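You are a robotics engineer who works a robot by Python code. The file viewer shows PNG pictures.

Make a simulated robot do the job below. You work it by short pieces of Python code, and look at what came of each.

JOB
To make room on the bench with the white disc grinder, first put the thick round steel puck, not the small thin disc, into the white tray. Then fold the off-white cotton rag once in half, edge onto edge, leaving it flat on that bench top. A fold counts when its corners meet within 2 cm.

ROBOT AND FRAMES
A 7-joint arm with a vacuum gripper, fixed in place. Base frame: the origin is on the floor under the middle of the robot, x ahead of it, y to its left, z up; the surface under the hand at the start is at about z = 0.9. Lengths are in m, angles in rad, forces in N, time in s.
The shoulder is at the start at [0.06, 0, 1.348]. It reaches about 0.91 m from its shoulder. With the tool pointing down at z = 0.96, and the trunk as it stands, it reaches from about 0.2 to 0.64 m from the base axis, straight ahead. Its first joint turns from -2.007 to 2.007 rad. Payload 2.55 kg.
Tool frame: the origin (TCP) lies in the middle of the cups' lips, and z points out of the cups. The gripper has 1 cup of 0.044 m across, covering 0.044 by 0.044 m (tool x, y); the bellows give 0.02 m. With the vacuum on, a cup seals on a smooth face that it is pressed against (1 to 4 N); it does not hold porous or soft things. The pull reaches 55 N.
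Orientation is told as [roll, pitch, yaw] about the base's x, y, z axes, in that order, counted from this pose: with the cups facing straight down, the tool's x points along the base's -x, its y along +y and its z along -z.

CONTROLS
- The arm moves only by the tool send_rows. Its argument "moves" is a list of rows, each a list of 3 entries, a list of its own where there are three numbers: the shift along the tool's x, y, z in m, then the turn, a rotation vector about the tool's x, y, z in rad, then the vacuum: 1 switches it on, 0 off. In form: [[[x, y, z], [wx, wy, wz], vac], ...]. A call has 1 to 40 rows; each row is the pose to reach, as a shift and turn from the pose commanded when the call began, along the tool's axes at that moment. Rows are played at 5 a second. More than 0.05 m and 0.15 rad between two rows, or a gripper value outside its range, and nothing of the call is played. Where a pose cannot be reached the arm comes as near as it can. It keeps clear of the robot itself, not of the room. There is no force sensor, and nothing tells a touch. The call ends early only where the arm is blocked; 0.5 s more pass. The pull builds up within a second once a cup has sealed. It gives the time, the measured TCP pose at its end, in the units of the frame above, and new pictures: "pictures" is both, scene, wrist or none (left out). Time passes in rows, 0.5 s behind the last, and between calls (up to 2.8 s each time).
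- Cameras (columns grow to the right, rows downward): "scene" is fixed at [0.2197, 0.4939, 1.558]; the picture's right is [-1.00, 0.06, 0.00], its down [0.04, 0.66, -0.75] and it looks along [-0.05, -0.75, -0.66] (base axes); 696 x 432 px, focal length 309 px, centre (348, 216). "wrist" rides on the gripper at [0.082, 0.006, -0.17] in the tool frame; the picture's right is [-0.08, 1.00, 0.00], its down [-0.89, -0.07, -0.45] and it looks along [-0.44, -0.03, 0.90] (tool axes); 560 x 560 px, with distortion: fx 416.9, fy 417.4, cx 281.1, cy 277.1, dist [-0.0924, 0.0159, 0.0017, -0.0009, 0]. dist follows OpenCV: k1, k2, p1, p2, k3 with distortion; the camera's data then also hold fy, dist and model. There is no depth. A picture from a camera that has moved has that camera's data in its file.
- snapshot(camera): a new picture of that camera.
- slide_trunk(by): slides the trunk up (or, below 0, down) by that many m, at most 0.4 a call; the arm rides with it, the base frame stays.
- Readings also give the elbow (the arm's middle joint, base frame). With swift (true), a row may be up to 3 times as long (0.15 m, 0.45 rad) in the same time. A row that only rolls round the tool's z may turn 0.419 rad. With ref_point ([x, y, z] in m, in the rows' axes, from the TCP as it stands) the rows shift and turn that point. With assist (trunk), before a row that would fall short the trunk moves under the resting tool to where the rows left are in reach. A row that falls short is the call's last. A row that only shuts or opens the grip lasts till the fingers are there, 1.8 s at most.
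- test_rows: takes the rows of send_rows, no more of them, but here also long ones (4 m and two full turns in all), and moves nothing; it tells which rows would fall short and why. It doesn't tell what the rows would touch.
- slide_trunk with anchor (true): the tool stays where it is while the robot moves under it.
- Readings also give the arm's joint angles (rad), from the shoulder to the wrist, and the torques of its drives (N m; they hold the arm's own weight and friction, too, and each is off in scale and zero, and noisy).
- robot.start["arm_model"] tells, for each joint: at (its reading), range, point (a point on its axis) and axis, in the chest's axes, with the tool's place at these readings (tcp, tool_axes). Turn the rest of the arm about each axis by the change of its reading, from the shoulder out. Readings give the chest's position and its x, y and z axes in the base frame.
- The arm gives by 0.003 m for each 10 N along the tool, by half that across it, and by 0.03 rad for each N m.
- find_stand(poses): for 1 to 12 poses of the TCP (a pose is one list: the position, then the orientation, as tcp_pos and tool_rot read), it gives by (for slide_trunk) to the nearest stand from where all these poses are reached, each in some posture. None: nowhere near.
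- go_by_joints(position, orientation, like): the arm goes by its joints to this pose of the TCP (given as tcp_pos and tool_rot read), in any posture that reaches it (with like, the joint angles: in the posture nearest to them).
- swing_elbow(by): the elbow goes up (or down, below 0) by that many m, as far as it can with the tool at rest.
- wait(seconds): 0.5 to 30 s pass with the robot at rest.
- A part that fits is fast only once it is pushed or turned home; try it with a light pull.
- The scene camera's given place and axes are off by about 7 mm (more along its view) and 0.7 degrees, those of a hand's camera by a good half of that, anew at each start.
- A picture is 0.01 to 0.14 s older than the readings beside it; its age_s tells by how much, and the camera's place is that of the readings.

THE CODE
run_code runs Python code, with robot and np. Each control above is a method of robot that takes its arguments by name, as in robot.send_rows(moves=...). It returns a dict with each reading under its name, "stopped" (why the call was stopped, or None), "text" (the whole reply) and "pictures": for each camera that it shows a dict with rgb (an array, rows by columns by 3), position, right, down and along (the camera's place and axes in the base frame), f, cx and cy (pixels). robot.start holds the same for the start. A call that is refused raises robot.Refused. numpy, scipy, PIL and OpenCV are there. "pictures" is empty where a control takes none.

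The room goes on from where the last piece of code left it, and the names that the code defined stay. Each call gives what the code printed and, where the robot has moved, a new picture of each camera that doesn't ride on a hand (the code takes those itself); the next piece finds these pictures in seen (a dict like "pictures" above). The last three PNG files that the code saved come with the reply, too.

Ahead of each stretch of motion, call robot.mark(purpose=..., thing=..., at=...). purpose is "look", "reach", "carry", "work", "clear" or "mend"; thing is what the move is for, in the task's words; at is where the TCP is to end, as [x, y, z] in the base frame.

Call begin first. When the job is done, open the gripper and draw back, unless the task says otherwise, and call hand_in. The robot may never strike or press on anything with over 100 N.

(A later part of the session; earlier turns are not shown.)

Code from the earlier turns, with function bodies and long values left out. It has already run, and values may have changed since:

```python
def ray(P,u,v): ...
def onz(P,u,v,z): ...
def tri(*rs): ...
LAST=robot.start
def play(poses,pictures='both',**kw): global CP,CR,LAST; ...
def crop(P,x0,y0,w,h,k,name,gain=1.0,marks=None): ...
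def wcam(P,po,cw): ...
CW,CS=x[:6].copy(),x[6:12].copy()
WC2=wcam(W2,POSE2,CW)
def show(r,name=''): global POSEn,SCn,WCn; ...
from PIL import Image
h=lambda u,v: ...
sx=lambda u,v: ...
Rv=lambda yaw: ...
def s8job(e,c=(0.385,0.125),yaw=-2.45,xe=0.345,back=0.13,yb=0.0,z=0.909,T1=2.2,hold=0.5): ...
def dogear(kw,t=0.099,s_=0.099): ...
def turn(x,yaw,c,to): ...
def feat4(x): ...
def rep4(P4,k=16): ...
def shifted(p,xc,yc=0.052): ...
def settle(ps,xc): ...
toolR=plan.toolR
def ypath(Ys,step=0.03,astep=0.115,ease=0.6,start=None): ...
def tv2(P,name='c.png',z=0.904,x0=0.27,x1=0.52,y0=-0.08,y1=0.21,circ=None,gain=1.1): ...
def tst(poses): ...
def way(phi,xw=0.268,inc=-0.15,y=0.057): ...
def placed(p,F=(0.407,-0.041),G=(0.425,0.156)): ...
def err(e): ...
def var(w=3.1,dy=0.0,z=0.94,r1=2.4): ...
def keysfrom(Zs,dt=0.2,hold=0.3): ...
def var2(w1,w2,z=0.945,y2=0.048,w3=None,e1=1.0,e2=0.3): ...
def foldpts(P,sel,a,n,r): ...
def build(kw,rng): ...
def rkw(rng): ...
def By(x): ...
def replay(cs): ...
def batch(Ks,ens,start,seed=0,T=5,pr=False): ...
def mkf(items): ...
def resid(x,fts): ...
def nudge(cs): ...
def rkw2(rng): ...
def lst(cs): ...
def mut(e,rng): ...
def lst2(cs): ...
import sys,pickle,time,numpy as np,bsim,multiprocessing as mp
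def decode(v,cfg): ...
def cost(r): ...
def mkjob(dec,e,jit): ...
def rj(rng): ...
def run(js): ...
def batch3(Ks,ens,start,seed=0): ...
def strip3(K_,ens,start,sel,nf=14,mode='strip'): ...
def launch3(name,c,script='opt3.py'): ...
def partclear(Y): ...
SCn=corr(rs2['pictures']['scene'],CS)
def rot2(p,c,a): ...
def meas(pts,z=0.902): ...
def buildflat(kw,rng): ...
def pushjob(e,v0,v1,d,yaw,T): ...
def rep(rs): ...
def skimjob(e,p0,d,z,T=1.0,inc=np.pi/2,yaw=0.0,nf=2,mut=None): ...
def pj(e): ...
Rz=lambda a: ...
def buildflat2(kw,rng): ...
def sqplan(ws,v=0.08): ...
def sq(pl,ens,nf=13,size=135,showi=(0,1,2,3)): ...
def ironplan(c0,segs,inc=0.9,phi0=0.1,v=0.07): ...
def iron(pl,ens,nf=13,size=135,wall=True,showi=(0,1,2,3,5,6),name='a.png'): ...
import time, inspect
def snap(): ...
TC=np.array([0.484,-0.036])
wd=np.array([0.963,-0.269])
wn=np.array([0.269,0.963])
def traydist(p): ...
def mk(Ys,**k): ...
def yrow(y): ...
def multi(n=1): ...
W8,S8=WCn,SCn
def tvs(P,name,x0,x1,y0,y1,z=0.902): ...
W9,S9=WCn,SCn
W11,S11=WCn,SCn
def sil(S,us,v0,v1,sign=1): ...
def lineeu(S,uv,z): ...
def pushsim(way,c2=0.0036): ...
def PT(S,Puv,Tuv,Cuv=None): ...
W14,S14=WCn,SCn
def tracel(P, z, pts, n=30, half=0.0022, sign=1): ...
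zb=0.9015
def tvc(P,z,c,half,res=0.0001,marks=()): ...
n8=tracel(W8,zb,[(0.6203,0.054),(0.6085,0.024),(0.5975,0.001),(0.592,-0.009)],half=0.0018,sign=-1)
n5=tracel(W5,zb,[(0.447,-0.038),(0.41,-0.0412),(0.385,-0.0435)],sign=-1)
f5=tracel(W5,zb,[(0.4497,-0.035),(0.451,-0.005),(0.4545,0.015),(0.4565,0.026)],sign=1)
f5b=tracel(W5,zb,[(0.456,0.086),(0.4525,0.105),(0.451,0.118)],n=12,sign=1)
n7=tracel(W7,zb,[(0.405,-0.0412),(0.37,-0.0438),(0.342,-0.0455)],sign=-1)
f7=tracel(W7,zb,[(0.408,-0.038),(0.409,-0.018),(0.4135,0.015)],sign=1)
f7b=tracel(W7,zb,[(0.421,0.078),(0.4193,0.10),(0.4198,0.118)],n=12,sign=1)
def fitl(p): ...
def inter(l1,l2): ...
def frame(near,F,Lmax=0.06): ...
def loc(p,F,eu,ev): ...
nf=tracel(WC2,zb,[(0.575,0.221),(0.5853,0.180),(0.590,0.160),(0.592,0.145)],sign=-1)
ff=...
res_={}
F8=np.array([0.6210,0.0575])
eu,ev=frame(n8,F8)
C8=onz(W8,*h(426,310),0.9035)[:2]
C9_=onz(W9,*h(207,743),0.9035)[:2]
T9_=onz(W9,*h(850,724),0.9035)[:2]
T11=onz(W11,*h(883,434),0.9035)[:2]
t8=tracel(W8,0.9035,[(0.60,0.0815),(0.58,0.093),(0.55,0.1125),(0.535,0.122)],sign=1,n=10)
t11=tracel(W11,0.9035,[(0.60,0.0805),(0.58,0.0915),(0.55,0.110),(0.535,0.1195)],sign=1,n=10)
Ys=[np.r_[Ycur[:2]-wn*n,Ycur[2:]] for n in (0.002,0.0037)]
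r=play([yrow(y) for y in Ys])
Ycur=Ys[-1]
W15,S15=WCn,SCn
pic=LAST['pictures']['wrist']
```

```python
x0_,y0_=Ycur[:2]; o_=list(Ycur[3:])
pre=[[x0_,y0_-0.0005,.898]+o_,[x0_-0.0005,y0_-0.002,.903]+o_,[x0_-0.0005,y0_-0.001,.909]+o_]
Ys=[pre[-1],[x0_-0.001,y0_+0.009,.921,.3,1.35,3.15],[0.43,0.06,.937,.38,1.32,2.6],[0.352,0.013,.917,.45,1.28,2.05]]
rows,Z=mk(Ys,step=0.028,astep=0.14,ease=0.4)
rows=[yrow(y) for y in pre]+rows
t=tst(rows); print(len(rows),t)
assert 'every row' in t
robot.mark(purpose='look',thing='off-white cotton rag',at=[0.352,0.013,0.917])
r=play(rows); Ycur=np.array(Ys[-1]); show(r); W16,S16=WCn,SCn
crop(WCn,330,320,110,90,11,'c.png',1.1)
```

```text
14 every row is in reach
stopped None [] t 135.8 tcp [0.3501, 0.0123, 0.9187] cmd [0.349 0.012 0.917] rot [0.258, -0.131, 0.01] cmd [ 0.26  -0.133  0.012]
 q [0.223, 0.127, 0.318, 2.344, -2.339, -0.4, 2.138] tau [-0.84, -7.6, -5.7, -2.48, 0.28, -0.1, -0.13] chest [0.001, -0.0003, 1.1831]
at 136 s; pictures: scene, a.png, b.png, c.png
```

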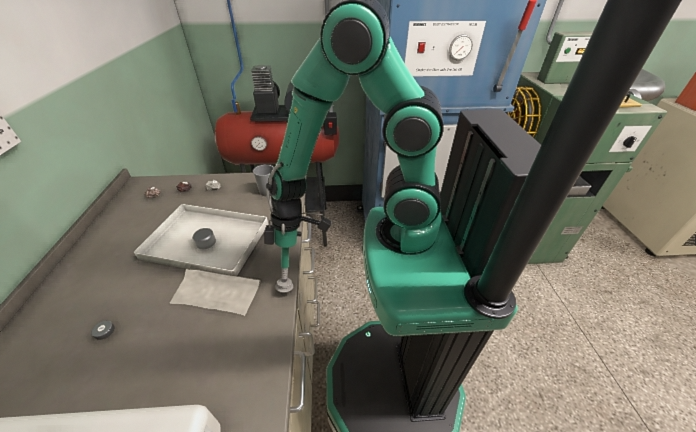

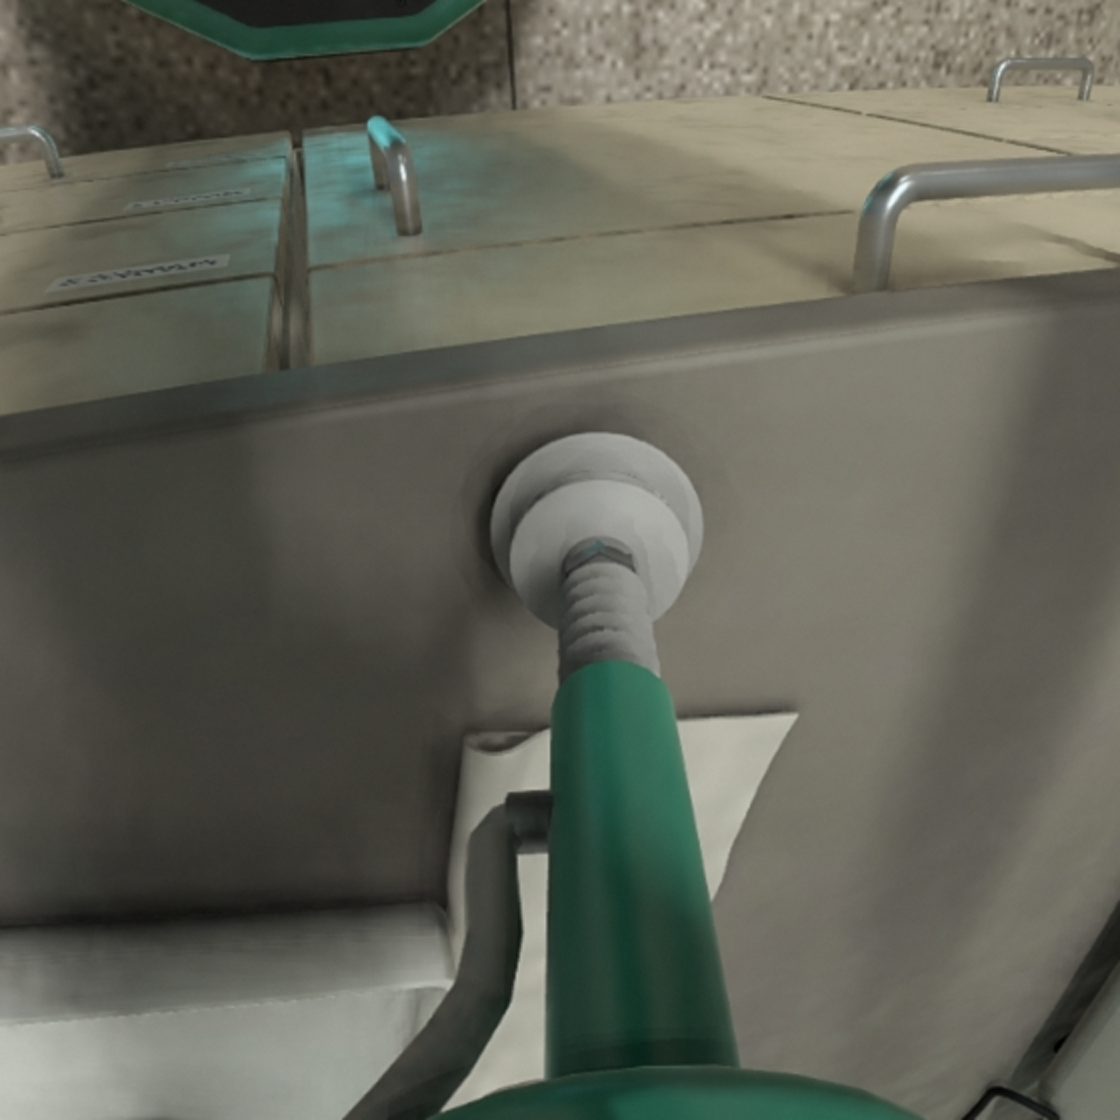

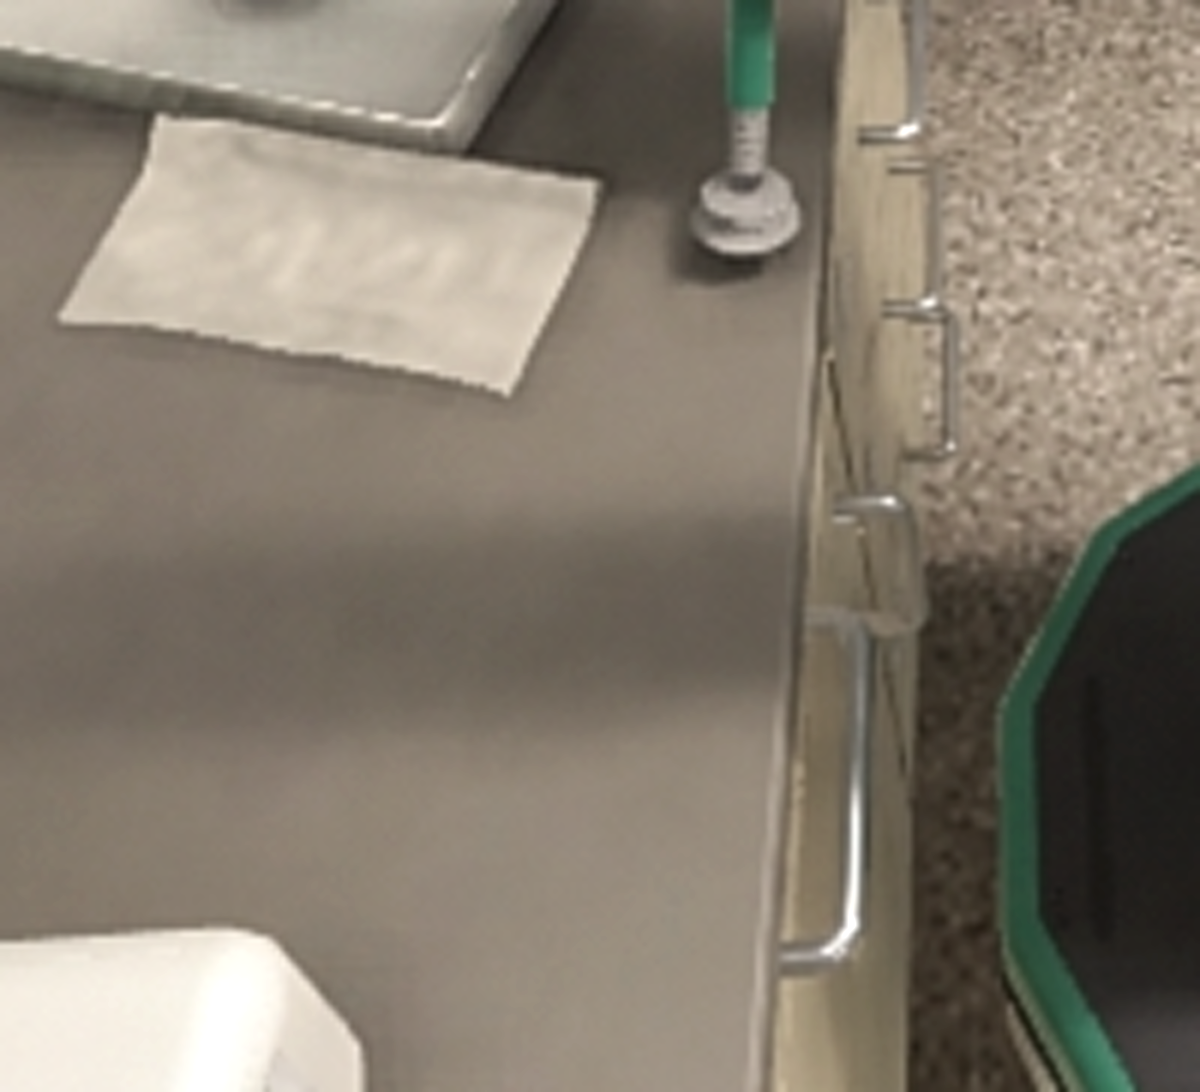

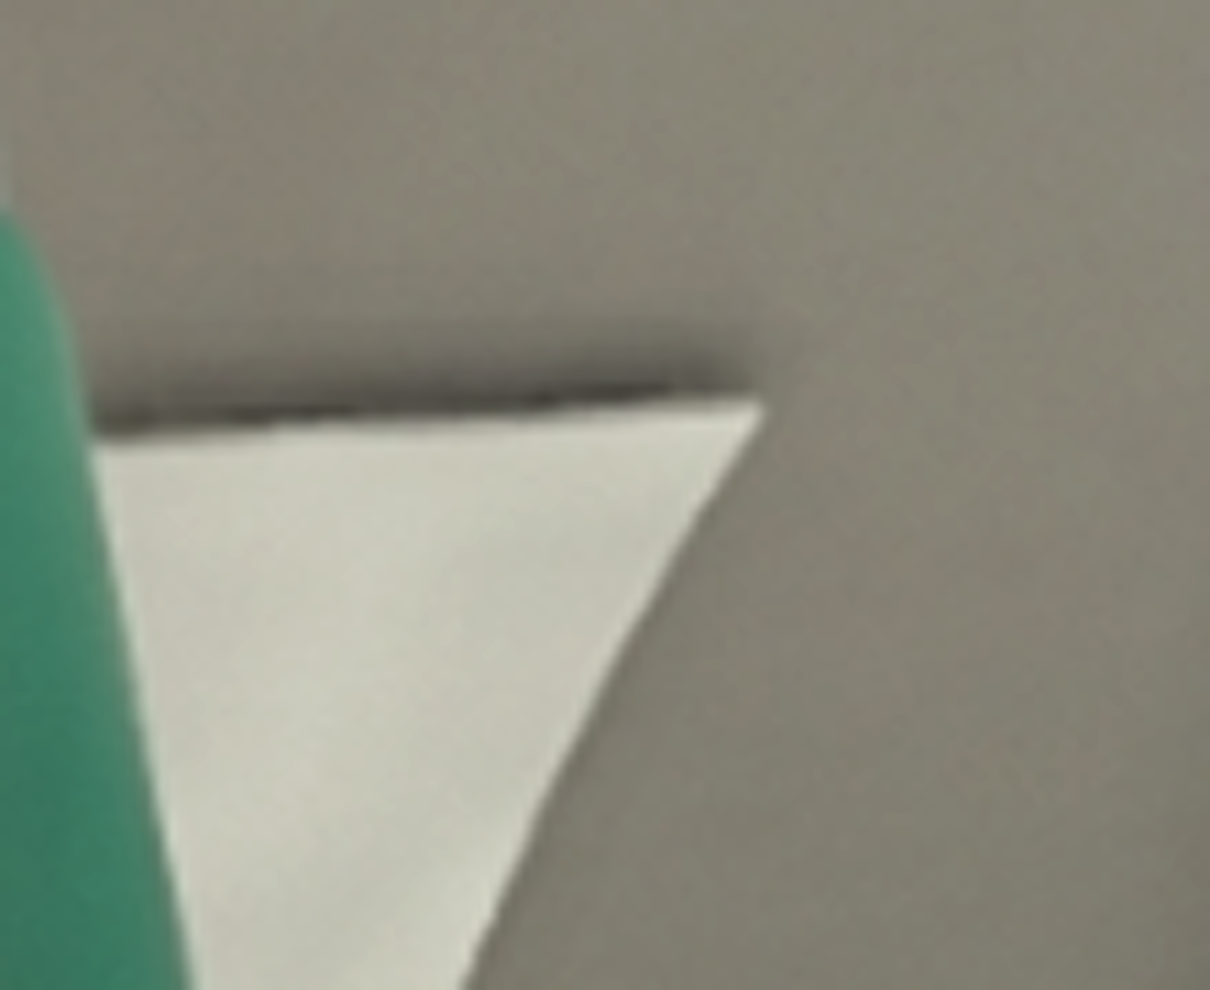

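```python
crop(WCn,222,352,60,36,20,'a.png',1.5)
PT(S16,(600,183),(509,396),(60,320))
T16=tri(ray(WCn,*h(798,712)),ray(SCn,*sx(509,396))); print(T16)
print(onz(WCn,*h(798,712),0.9035),onz(WCn,*h(466,736),0.903),WCn['position'])
tv2(WCn,z=0.9035,x0=0.39,x1=0.52,y0=-0.05,y1=0.11,gain=1.3)
```

```text
P [ 0.417 -0.017] 0.0 T [0.439 0.081] 0.1005 PT 0.1007 ('C', np.float64(0.1073))
(array([0.439, 0.081, 0.903]), [np.float64(0.0001), np.float64(0.0001)])
[0.438 0.08  0.903] [ 0.416 -0.02   0.903] [ 0.255 -0.032  1.063]
at 136 s; pictures: a.png, c.png
```

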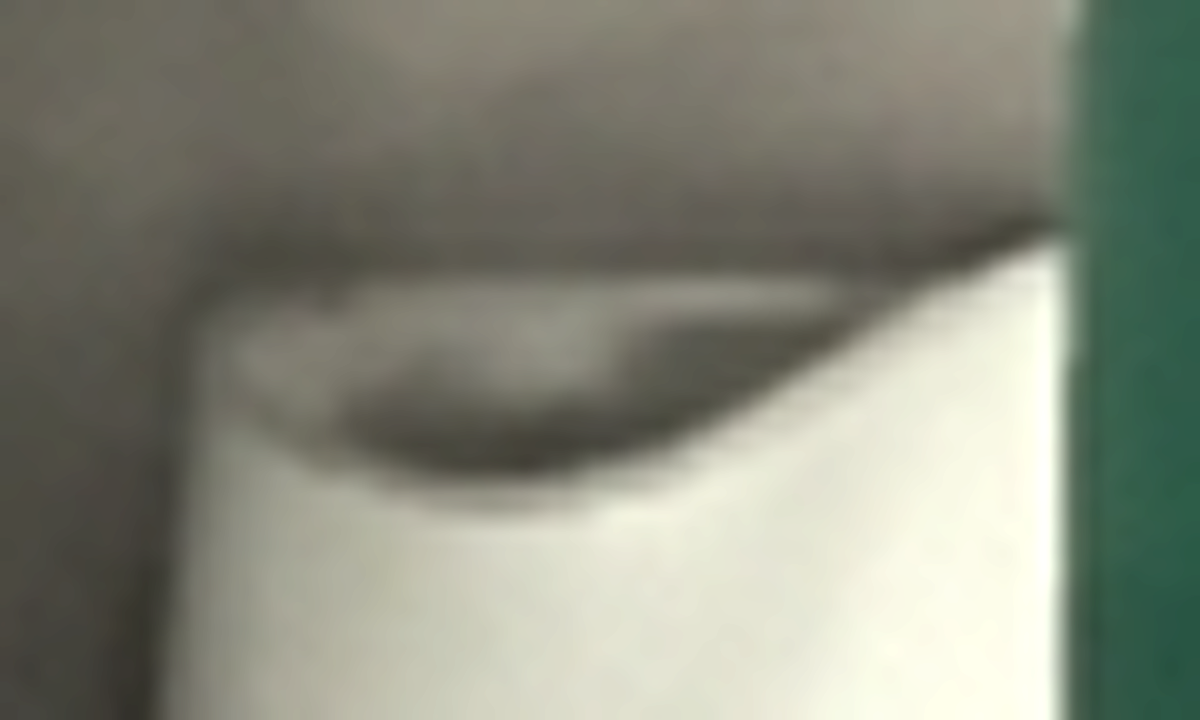

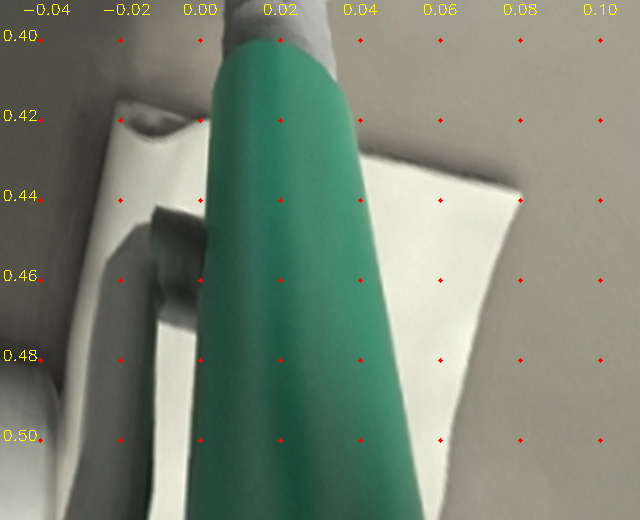

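```python
Ys=[Ycur,[0.39,0.017,.938,.38,1.31,2.45],[0.48,0.02,.945,.22,1.33,3.45],[0.565,0.010,.927,.1,1.31,4.3],[0.575,0.007,.912,.1,1.31,4.4]]
rows,Z=mk(Ys,step=0.03,astep=0.145,ease=0.3)
pre=[[0.575,0.009,.903,.1,1.31,4.4],[0.575,0.014,.895,.1,1.31,4.4]]
Yb=[pre[-1],[0.577,0.035,.895,.1,1.31,4.4],[0.572,0.072,.895,.1,1.31,4.4]]
rowsb,_=mk(Yb,step=0.018,astep=0.12,ease=0.4)
rows=rows+[yrow(y) for y in pre]+rowsb
t=tst(rows); print(len(rows),t)
assert 'every row' in t
robot.mark(purpose='work',thing='off-white cotton rag',at=[0.572,0.072,0.896])
r=play(rows); Ycur=np.array(Yb[-1]); show(r); W17,S17=WCn,SCn
tv2(WCn,z=0.903,x0=0.38,x1=0.66,y0=-0.06,y1=0.20)
```

```text
27 every row is in reach
stopped None [] t 141.7 tcp [0.5693, 0.0745, 0.8961] cmd [0.57  0.071 0.895] rot [-0.247, -0.078, 2.741] cmd [-0.249 -0.079  2.739]
 q [-0.007, 0.745, 0.188, 1.435, -2.772, -0.777, 0.15] tau [-0.19, -15.13, -9.04, -4.58, 0.36, -0.21, -0.12] chest [0.0021, 0.0014, 1.1823]
at 142 s; pictures: scene, a.png, b.png, c.png
```

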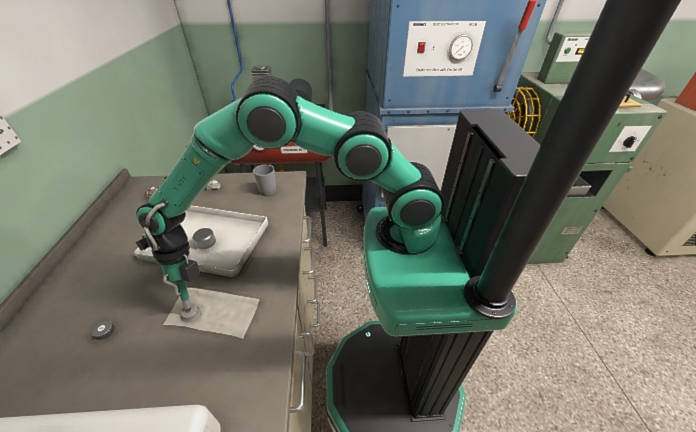

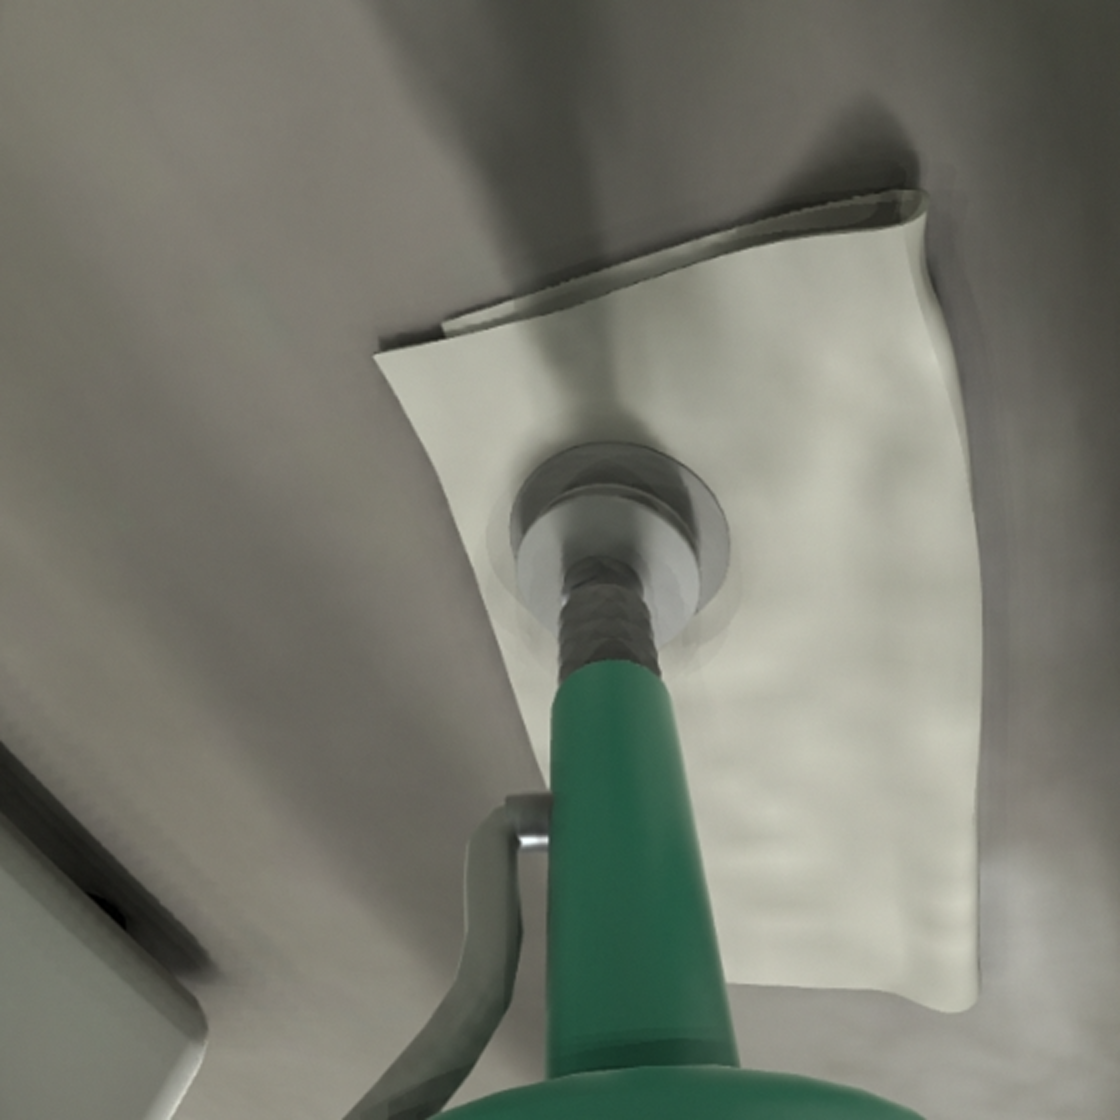

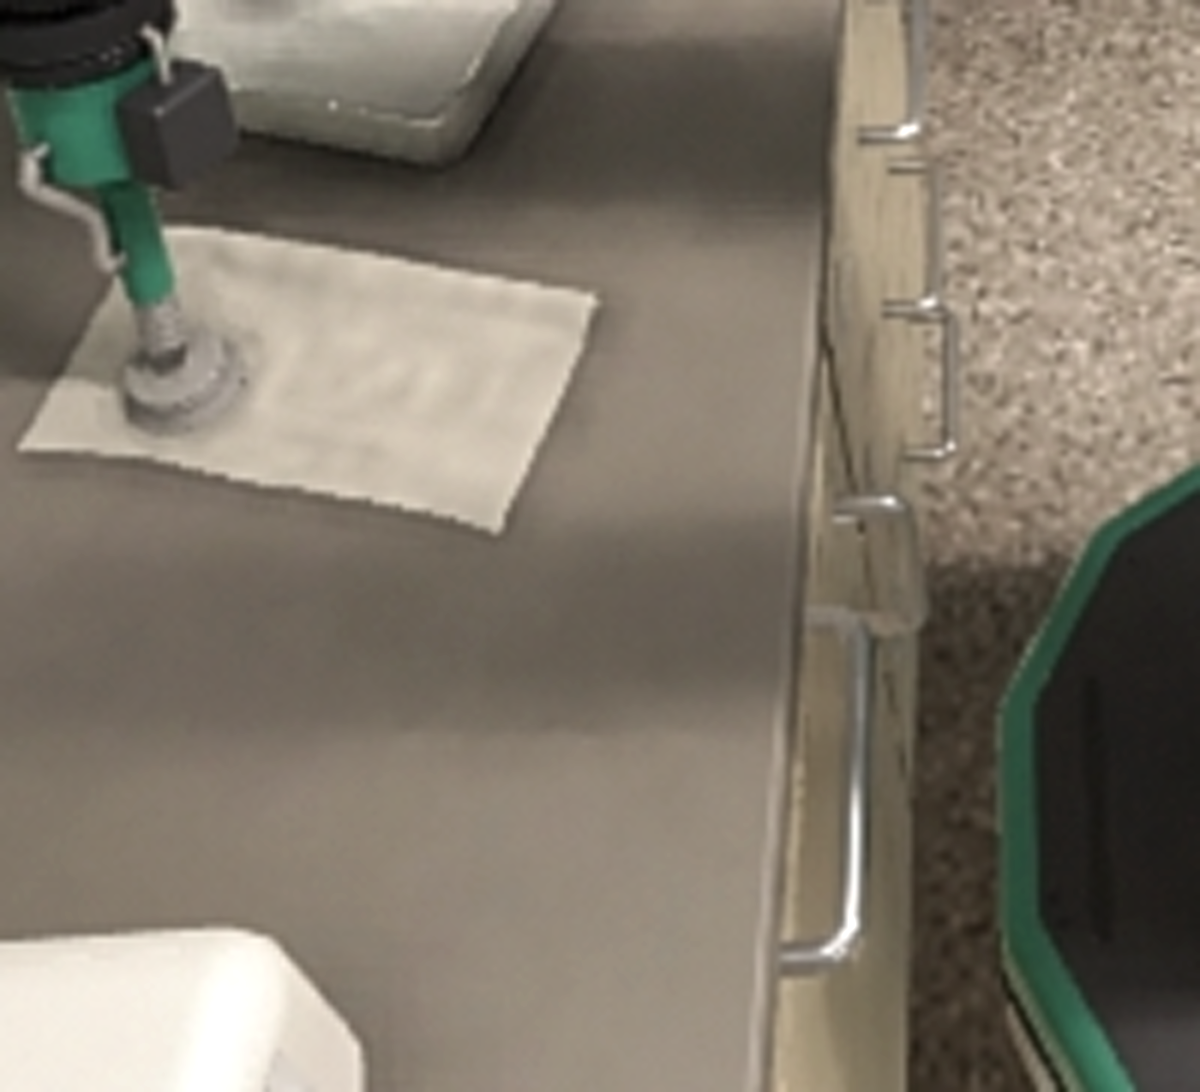

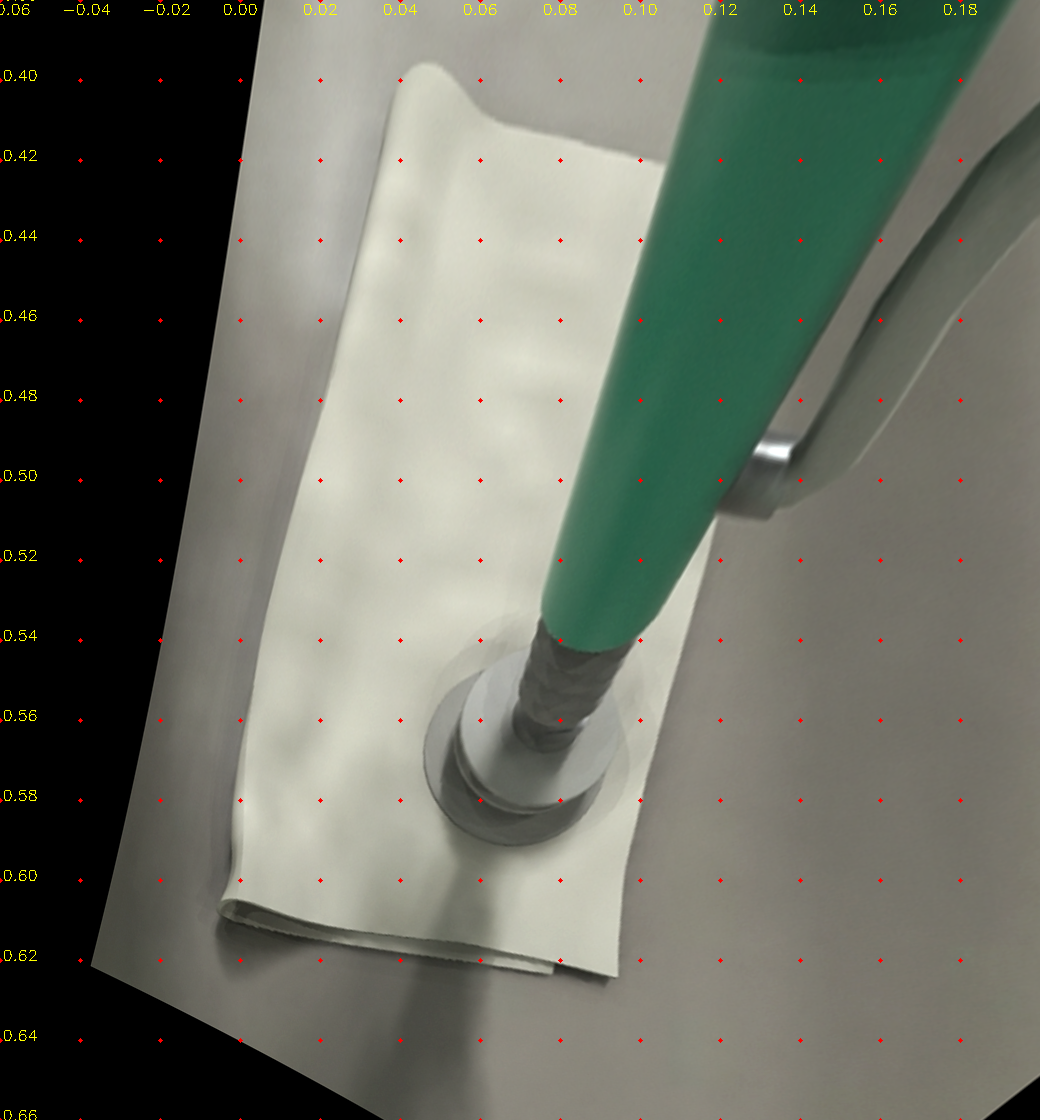

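```python
F17=onz(W17,*h(442,323),zb)[:2]; C17=tri(ray(W17,*h(373,355)),ray(S17,*sx(17,449))); print('F',F17.round(4),'C',C17,'gap',np.linalg.norm(C17[0][:2]-F17), np.linalg.norm(onz(W17,*h(373,355),0.9035)[:2]-F17))
pa=[onz(W17,*h(*uv),zb)[:2] for uv in ((456,318),(600,271),(760,221),(800,210))]
n17=tracel(W17,zb,pa,half=0.0012,sign=-1); eu,ev=frame(n17,F17); print('eu',np.degrees(np.arctan2(eu[1],eu[0])),(1000*np.interp([.02,.04,.06],-loc(n17,F17,eu,ev)[:,0],loc(n17,F17,eu,ev)[:,1])).round(2))
T17=onz(S17,*sx(499,536),0.9035)[:2]; print('T',T17.round(4),loc(T17,F17,eu,ev).round(4),'C',loc(C17[0][:2],F17,eu,ev).round(4))
PT(S17,(600,298),(499,536))
t17=tracel(W17,0.9035,[onz(W17,*h(*uv),0.9035)[:2] for uv in ((432,465),(490,620),(530,750))],sign=1,n=10); print(loc(t17,F17,eu,ev).round(4).T)
# loop at the near end, in the vertical plane of the near edge
for uv in ((800,210),(860,196),(905,189),(925,196),(926,210),(912,225),(860,232),(790,240),(720,260)):
    o,d=ray(W17,*h(*uv)); t_=((F17-o[:2])@ev+0.001)/(d[:2]@ev); p=o+d*t_; print(uv,round((p[:2]-F17)@eu,4),round(p[2],4))
print(W17['position'])
crop(W17,370,80,110,70,11,'a.png',1.3)
```

```text
F [0.623 0.078] C (array([0.624, 0.093, 0.904]), [np.float64(0.0007), np.float64(0.0007)]) gap 0.014940243487305414 0.015427479146331552
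eu 81.75464434284729 [ 0.05 -0.07  0.12]
T [0.431 0.139] [[0.033 0.199]] C [[0.015 0.002]]
P [0.408 0.041] 0.0541 T [0.431 0.139] 0.1547 PT 0.1007 
[[0.014 0.014 0.015 0.016 0.017 0.018 0.019 0.02  0.021 0.022]
 [0.026 0.035 0.043 0.052 0.061 0.07  0.078 0.087 0.096 0.104]]
(800, 210) -0.0666 0.8982
(860, 196) -0.076 0.9022
(905, 189) -0.0823 0.9078
(925, 196) -0.0838 0.9176
(926, 210) -0.0826 0.9271
(912, 225) -0.08 0.9335
(860, 232) -0.074 0.9289
(790, 240) -0.0649 0.9205
(720, 260) -0.0545 0.9196
[0.636 0.006 1.046]
at 142 s; pictures: a.png
```

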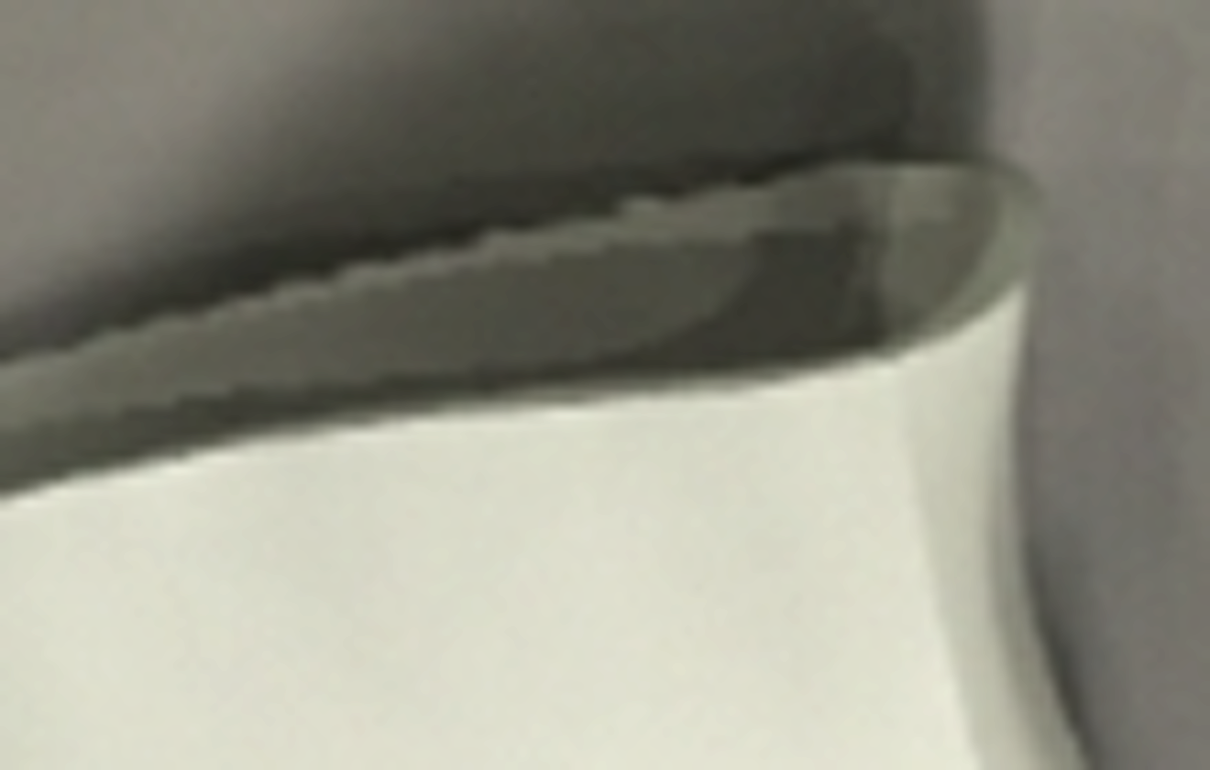

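```python
pre=[[0.572,0.0705,.901,.1,1.31,4.4],[0.572,0.067,.910,.1,1.31,4.4]]
Ys=[pre[-1],[0.569,0.063,.924,.1,1.315,4.38],[0.556,0.035,.936,.1,1.33,4.3],[0.549,0.014,.930,.1,1.335,4.25]]
rows,Z=mk(Ys,step=0.02,astep=0.14,ease=0.4)
rows=[yrow(y) for y in pre]+rows
t=tst(rows); print(len(rows),t)
assert 'every row' in t
robot.mark(purpose='reach',thing='off-white cotton rag',at=[0.549,0.014,0.930])
r=play(rows); Ycur=np.array(Ys[-1]); show(r); W18,S18=WCn,SCn
tv2(WCn,z=0.903,x0=0.38,x1=0.66,y0=-0.06,y1=0.20,circ=np.array(r['tcp_pos'][:2]))
```

```text
7 every row is in reach
stopped None [] t 143.5 tcp [0.5488, 0.0149, 0.9317] cmd [0.546 0.013 0.93 ] rot [-0.211, -0.102, 2.588] cmd [-0.212 -0.104  2.59 ]
 q [0.103, 0.627, 0.187, 1.527, -2.819, -0.826, 0.237] tau [-0.19, -15.5, -9.42, -4.62, 0.2, 0.05, -0.05] chest [0.0022, 0.0011, 1.1823]
at 143 s; pictures: scene, a.png, b.png, c.png
```

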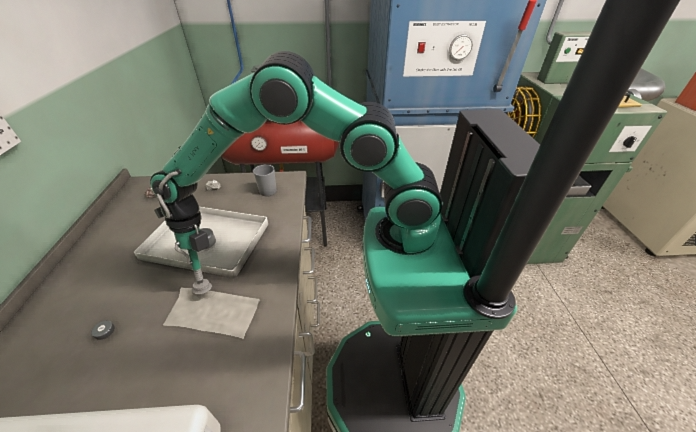

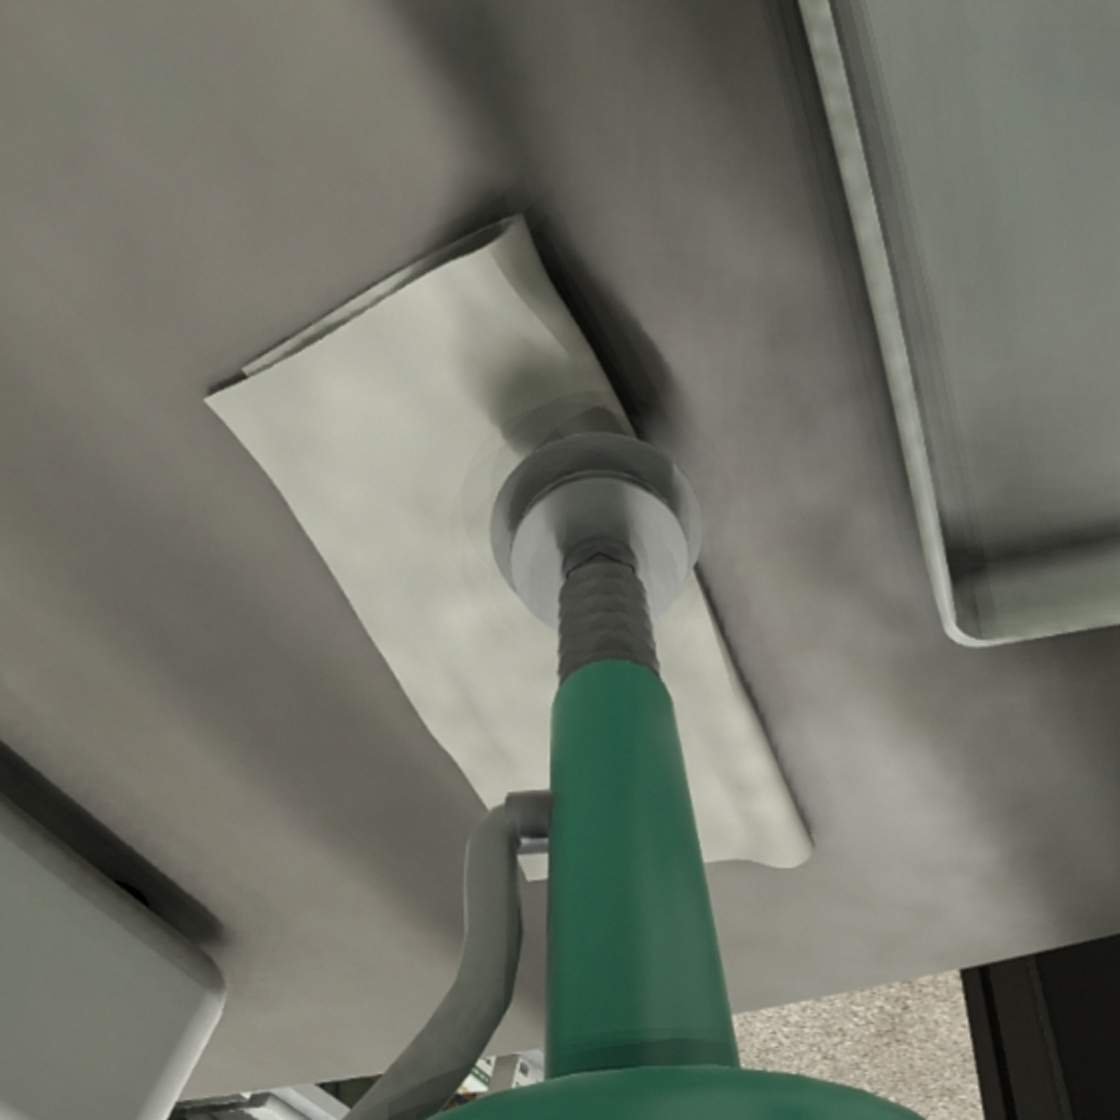

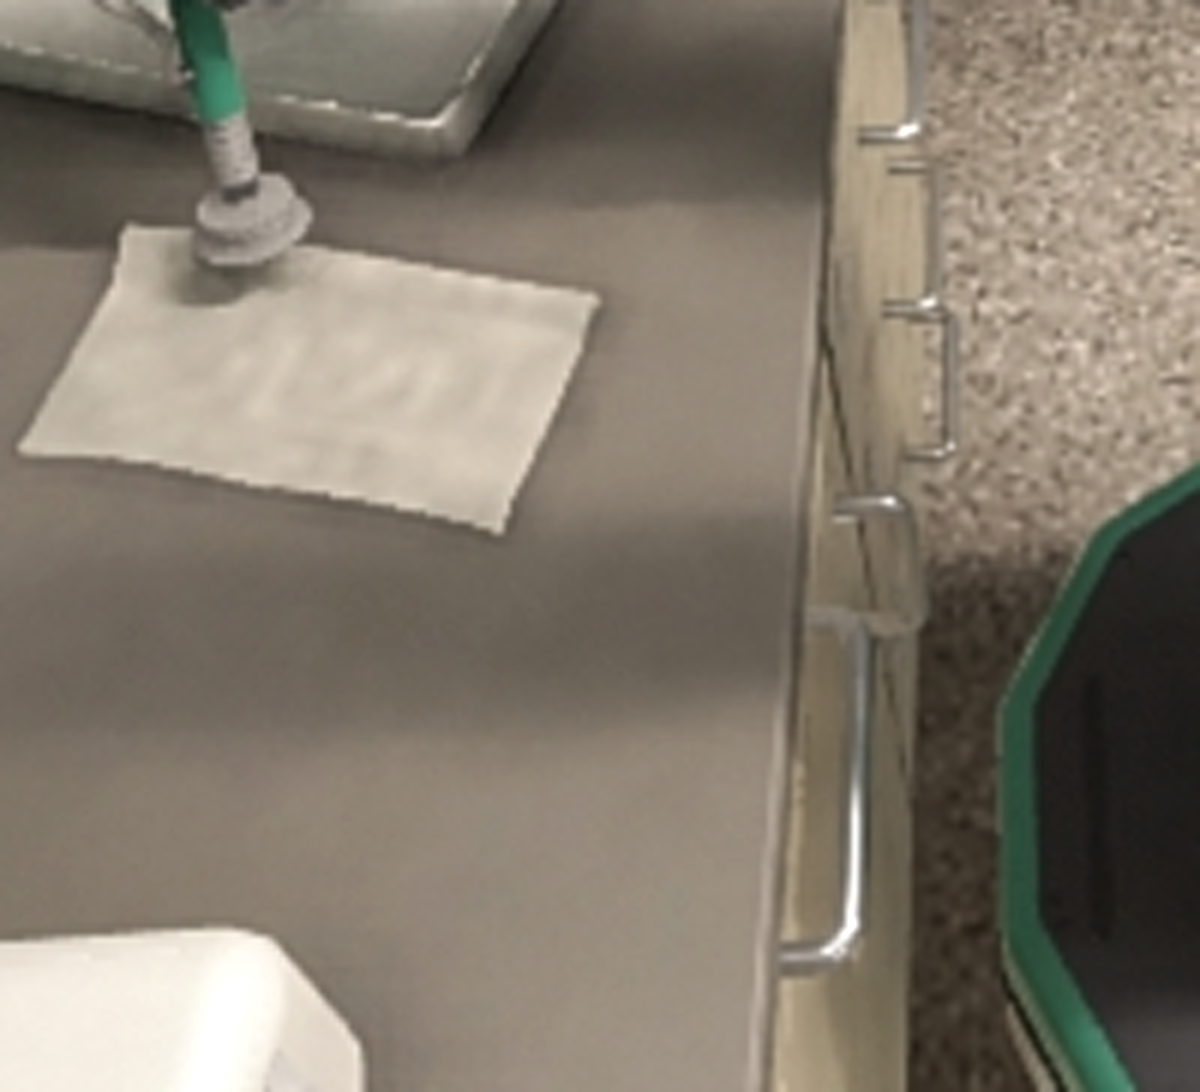

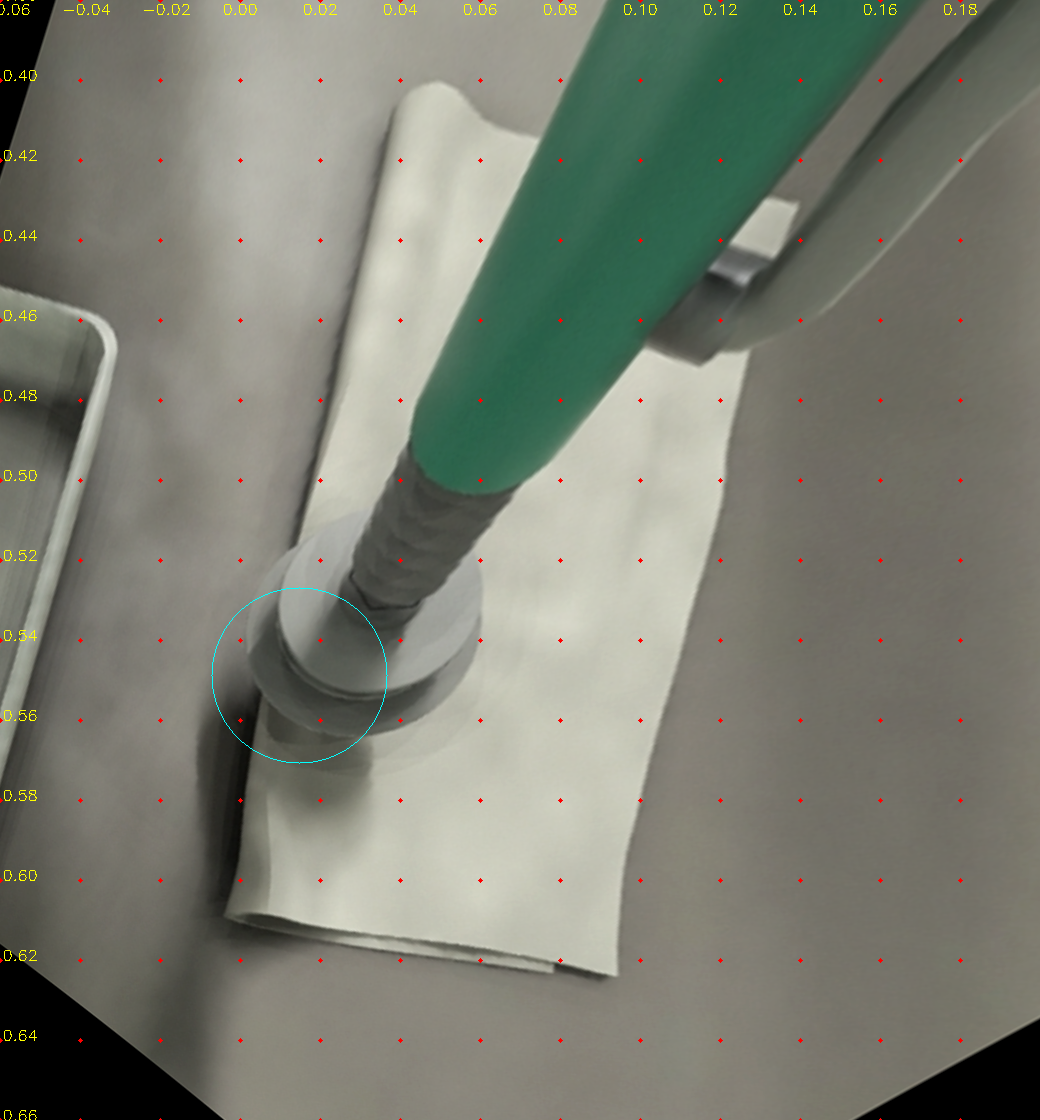

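```python
F18=onz(W18,*h(242,368),zb)[:2]; C18=onz(W18,*h(204,400),0.9035)[:2]; T18=tri(ray(W18,*h(526,881)),ray(S18,*sx(500,536)))
pa=[onz(W18,*h(*uv),zb)[:2] for uv in ((252,361),(340,308),(420,262))]
n18=tracel(W18,zb,pa,half=0.0012,sign=-1); eu,ev=frame(n18,F18); print('eu',np.degrees(np.arctan2(eu[1],eu[0])),'near gap',np.linalg.norm(C18-F18),'T',T18,loc(T18[0][:2],F18,eu,ev).round(4),loc(onz(W18,*h(526,881),0.9035)[:2],F18,eu,ev).round(4))
for uv in ((505,238),(497,246),(488,251)): print(uv,tri(ray(W18,*h(*uv)),ray(S18,*sx(126,226))))
print('two wrist views',tri(ray(W18,*h(497,246)),ray(W17,*h(905,227))))
print('P crest',tri(ray(W18,*h(790,867)),ray(S18,*sx(598,299))))
# crest along the crease: scene outline against the outermost line seen from above
ox=np.array([0.61,0.60,0.58,0.56,0.54,0.52,0.50,0.48,0.46,0.42]); oy=np.array([-0.005,-0.002,-0.0012,0.0017,0.0053,0.010,0.0157,0.0212,0.026,0.0355])
for S_ in (S17,):
    cr=sil(S_,range(190,258,6),lambda u:int(287.5+(u-190)*0.16-3),lambda u:int(287.5+(u-190)*0.16+4))
    for u,v in cr:
        c_=[(abs(onz(S_,u,v,z)[1]-np.interp(onz(S_,u,v,z)[0],ox[::-1],oy[::-1])-0.002),z,onz(S_,u,v,z)[0]) for z in np.arange(0.903,0.93,0.0005)]
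        print(np.round(min(c_)[1:],4),end=' ')
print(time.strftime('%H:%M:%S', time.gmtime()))
```

```text
eu 82.18230682224244 near gap 0.01469938340858676 T (array([0.431, 0.14 , 0.903]), [np.float64(0.0003), np.float64(0.0003)]) [[0.034 0.198]] [[0.034 0.198]]
(505, 238) (array([ 0.608, -0.002,  0.915]), [np.float64(0.0013), np.float64(0.0013)])
(497, 246) (array([ 0.608, -0.   ,  0.917]), [np.float64(0.0009), np.float64(0.0009)])
(488, 251) (array([0.608, 0.001, 0.919]), [np.float64(0.0002), np.float64(0.0002)])
two wrist views (array([ 0.607, -0.001,  0.917]), [np.float64(0.0), np.float64(0.0)])
P crest (array([0.409, 0.045, 0.911]), [np.float64(0.0013), np.float64(0.0013)])
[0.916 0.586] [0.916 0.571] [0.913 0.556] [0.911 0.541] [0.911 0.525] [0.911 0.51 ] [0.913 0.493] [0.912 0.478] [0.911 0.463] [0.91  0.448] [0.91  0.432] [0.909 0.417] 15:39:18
at 143 s; pictures: none, as the robot has not moved
```

```python
Ys=[Ycur,[0.54,0.012,.985,.1,1.33,4.25],[0.50,-0.01,1.07,.1,1.30,4.25]]
rows,Z=mk(Ys,step=0.032,astep=0.14,ease=0.5)
t=tst(rows); print(len(rows),t)
assert 'every row' in t
robot.mark(purpose='clear',thing='off-white cotton rag',at=[0.50,-0.01,1.07])
r=play(rows); Ycur=np.array(Ys[-1]); show(r); W19,S19=WCn,SCn
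a=np.asarray(robot.start['pictures']['scene']['rgb'])[150:432,60:330]; b=S19['rgb'][150:432,60:330]
im=Image.fromarray(np.hstack([a,b]).astype(np.uint8)).resize((1620,846),Image.LANCZOS); im.save('c.png')
print(r['text'][-700:])
```

```text
6 every row is in reach
stopped None [] t 145.2 tcp [0.4979, -0.0081, 1.0733] cmd [ 0.497 -0.011  1.07 ] rot [-0.244, -0.117, 2.593] cmd [-0.244 -0.12   2.594]
 q [0.185, 0.311, 0.105, 1.669, -2.838, -1.096, 0.232] tau [0.46, -11.67, -9.16, -5.69, 0.22, -0.16, -0.16] chest [0.0018, 0.0011, 1.1823]
t: 145.2
tcp_pos: [0.4979, -0.0081, 1.0733]
tool_rot: [-0.244, -0.117, 2.593]
joint angles: [0.185, 0.311, 0.105, 1.669, -2.838, -1.096, 0.232]
joint torques: [0.46, -11.67, -9.16, -5.69, 0.22, -0.16, -0.16]
elbow: [0.2007, -0.0285, 1.4589]
joints allow a turn about the tool's z of: [2.793, -3.142]
trunk travel left (down, up): [-0.735, 0.255]
chest position: [0.0018, 0.0011, 1.1823]
chest axes: [[1.0, 0.0, -0.0009], [0.0, 1.0, -0.0009], [0.0009, 0.0009, 1.0]]
at 145 s; pictures: scene, a.png, b.png, c.png
```

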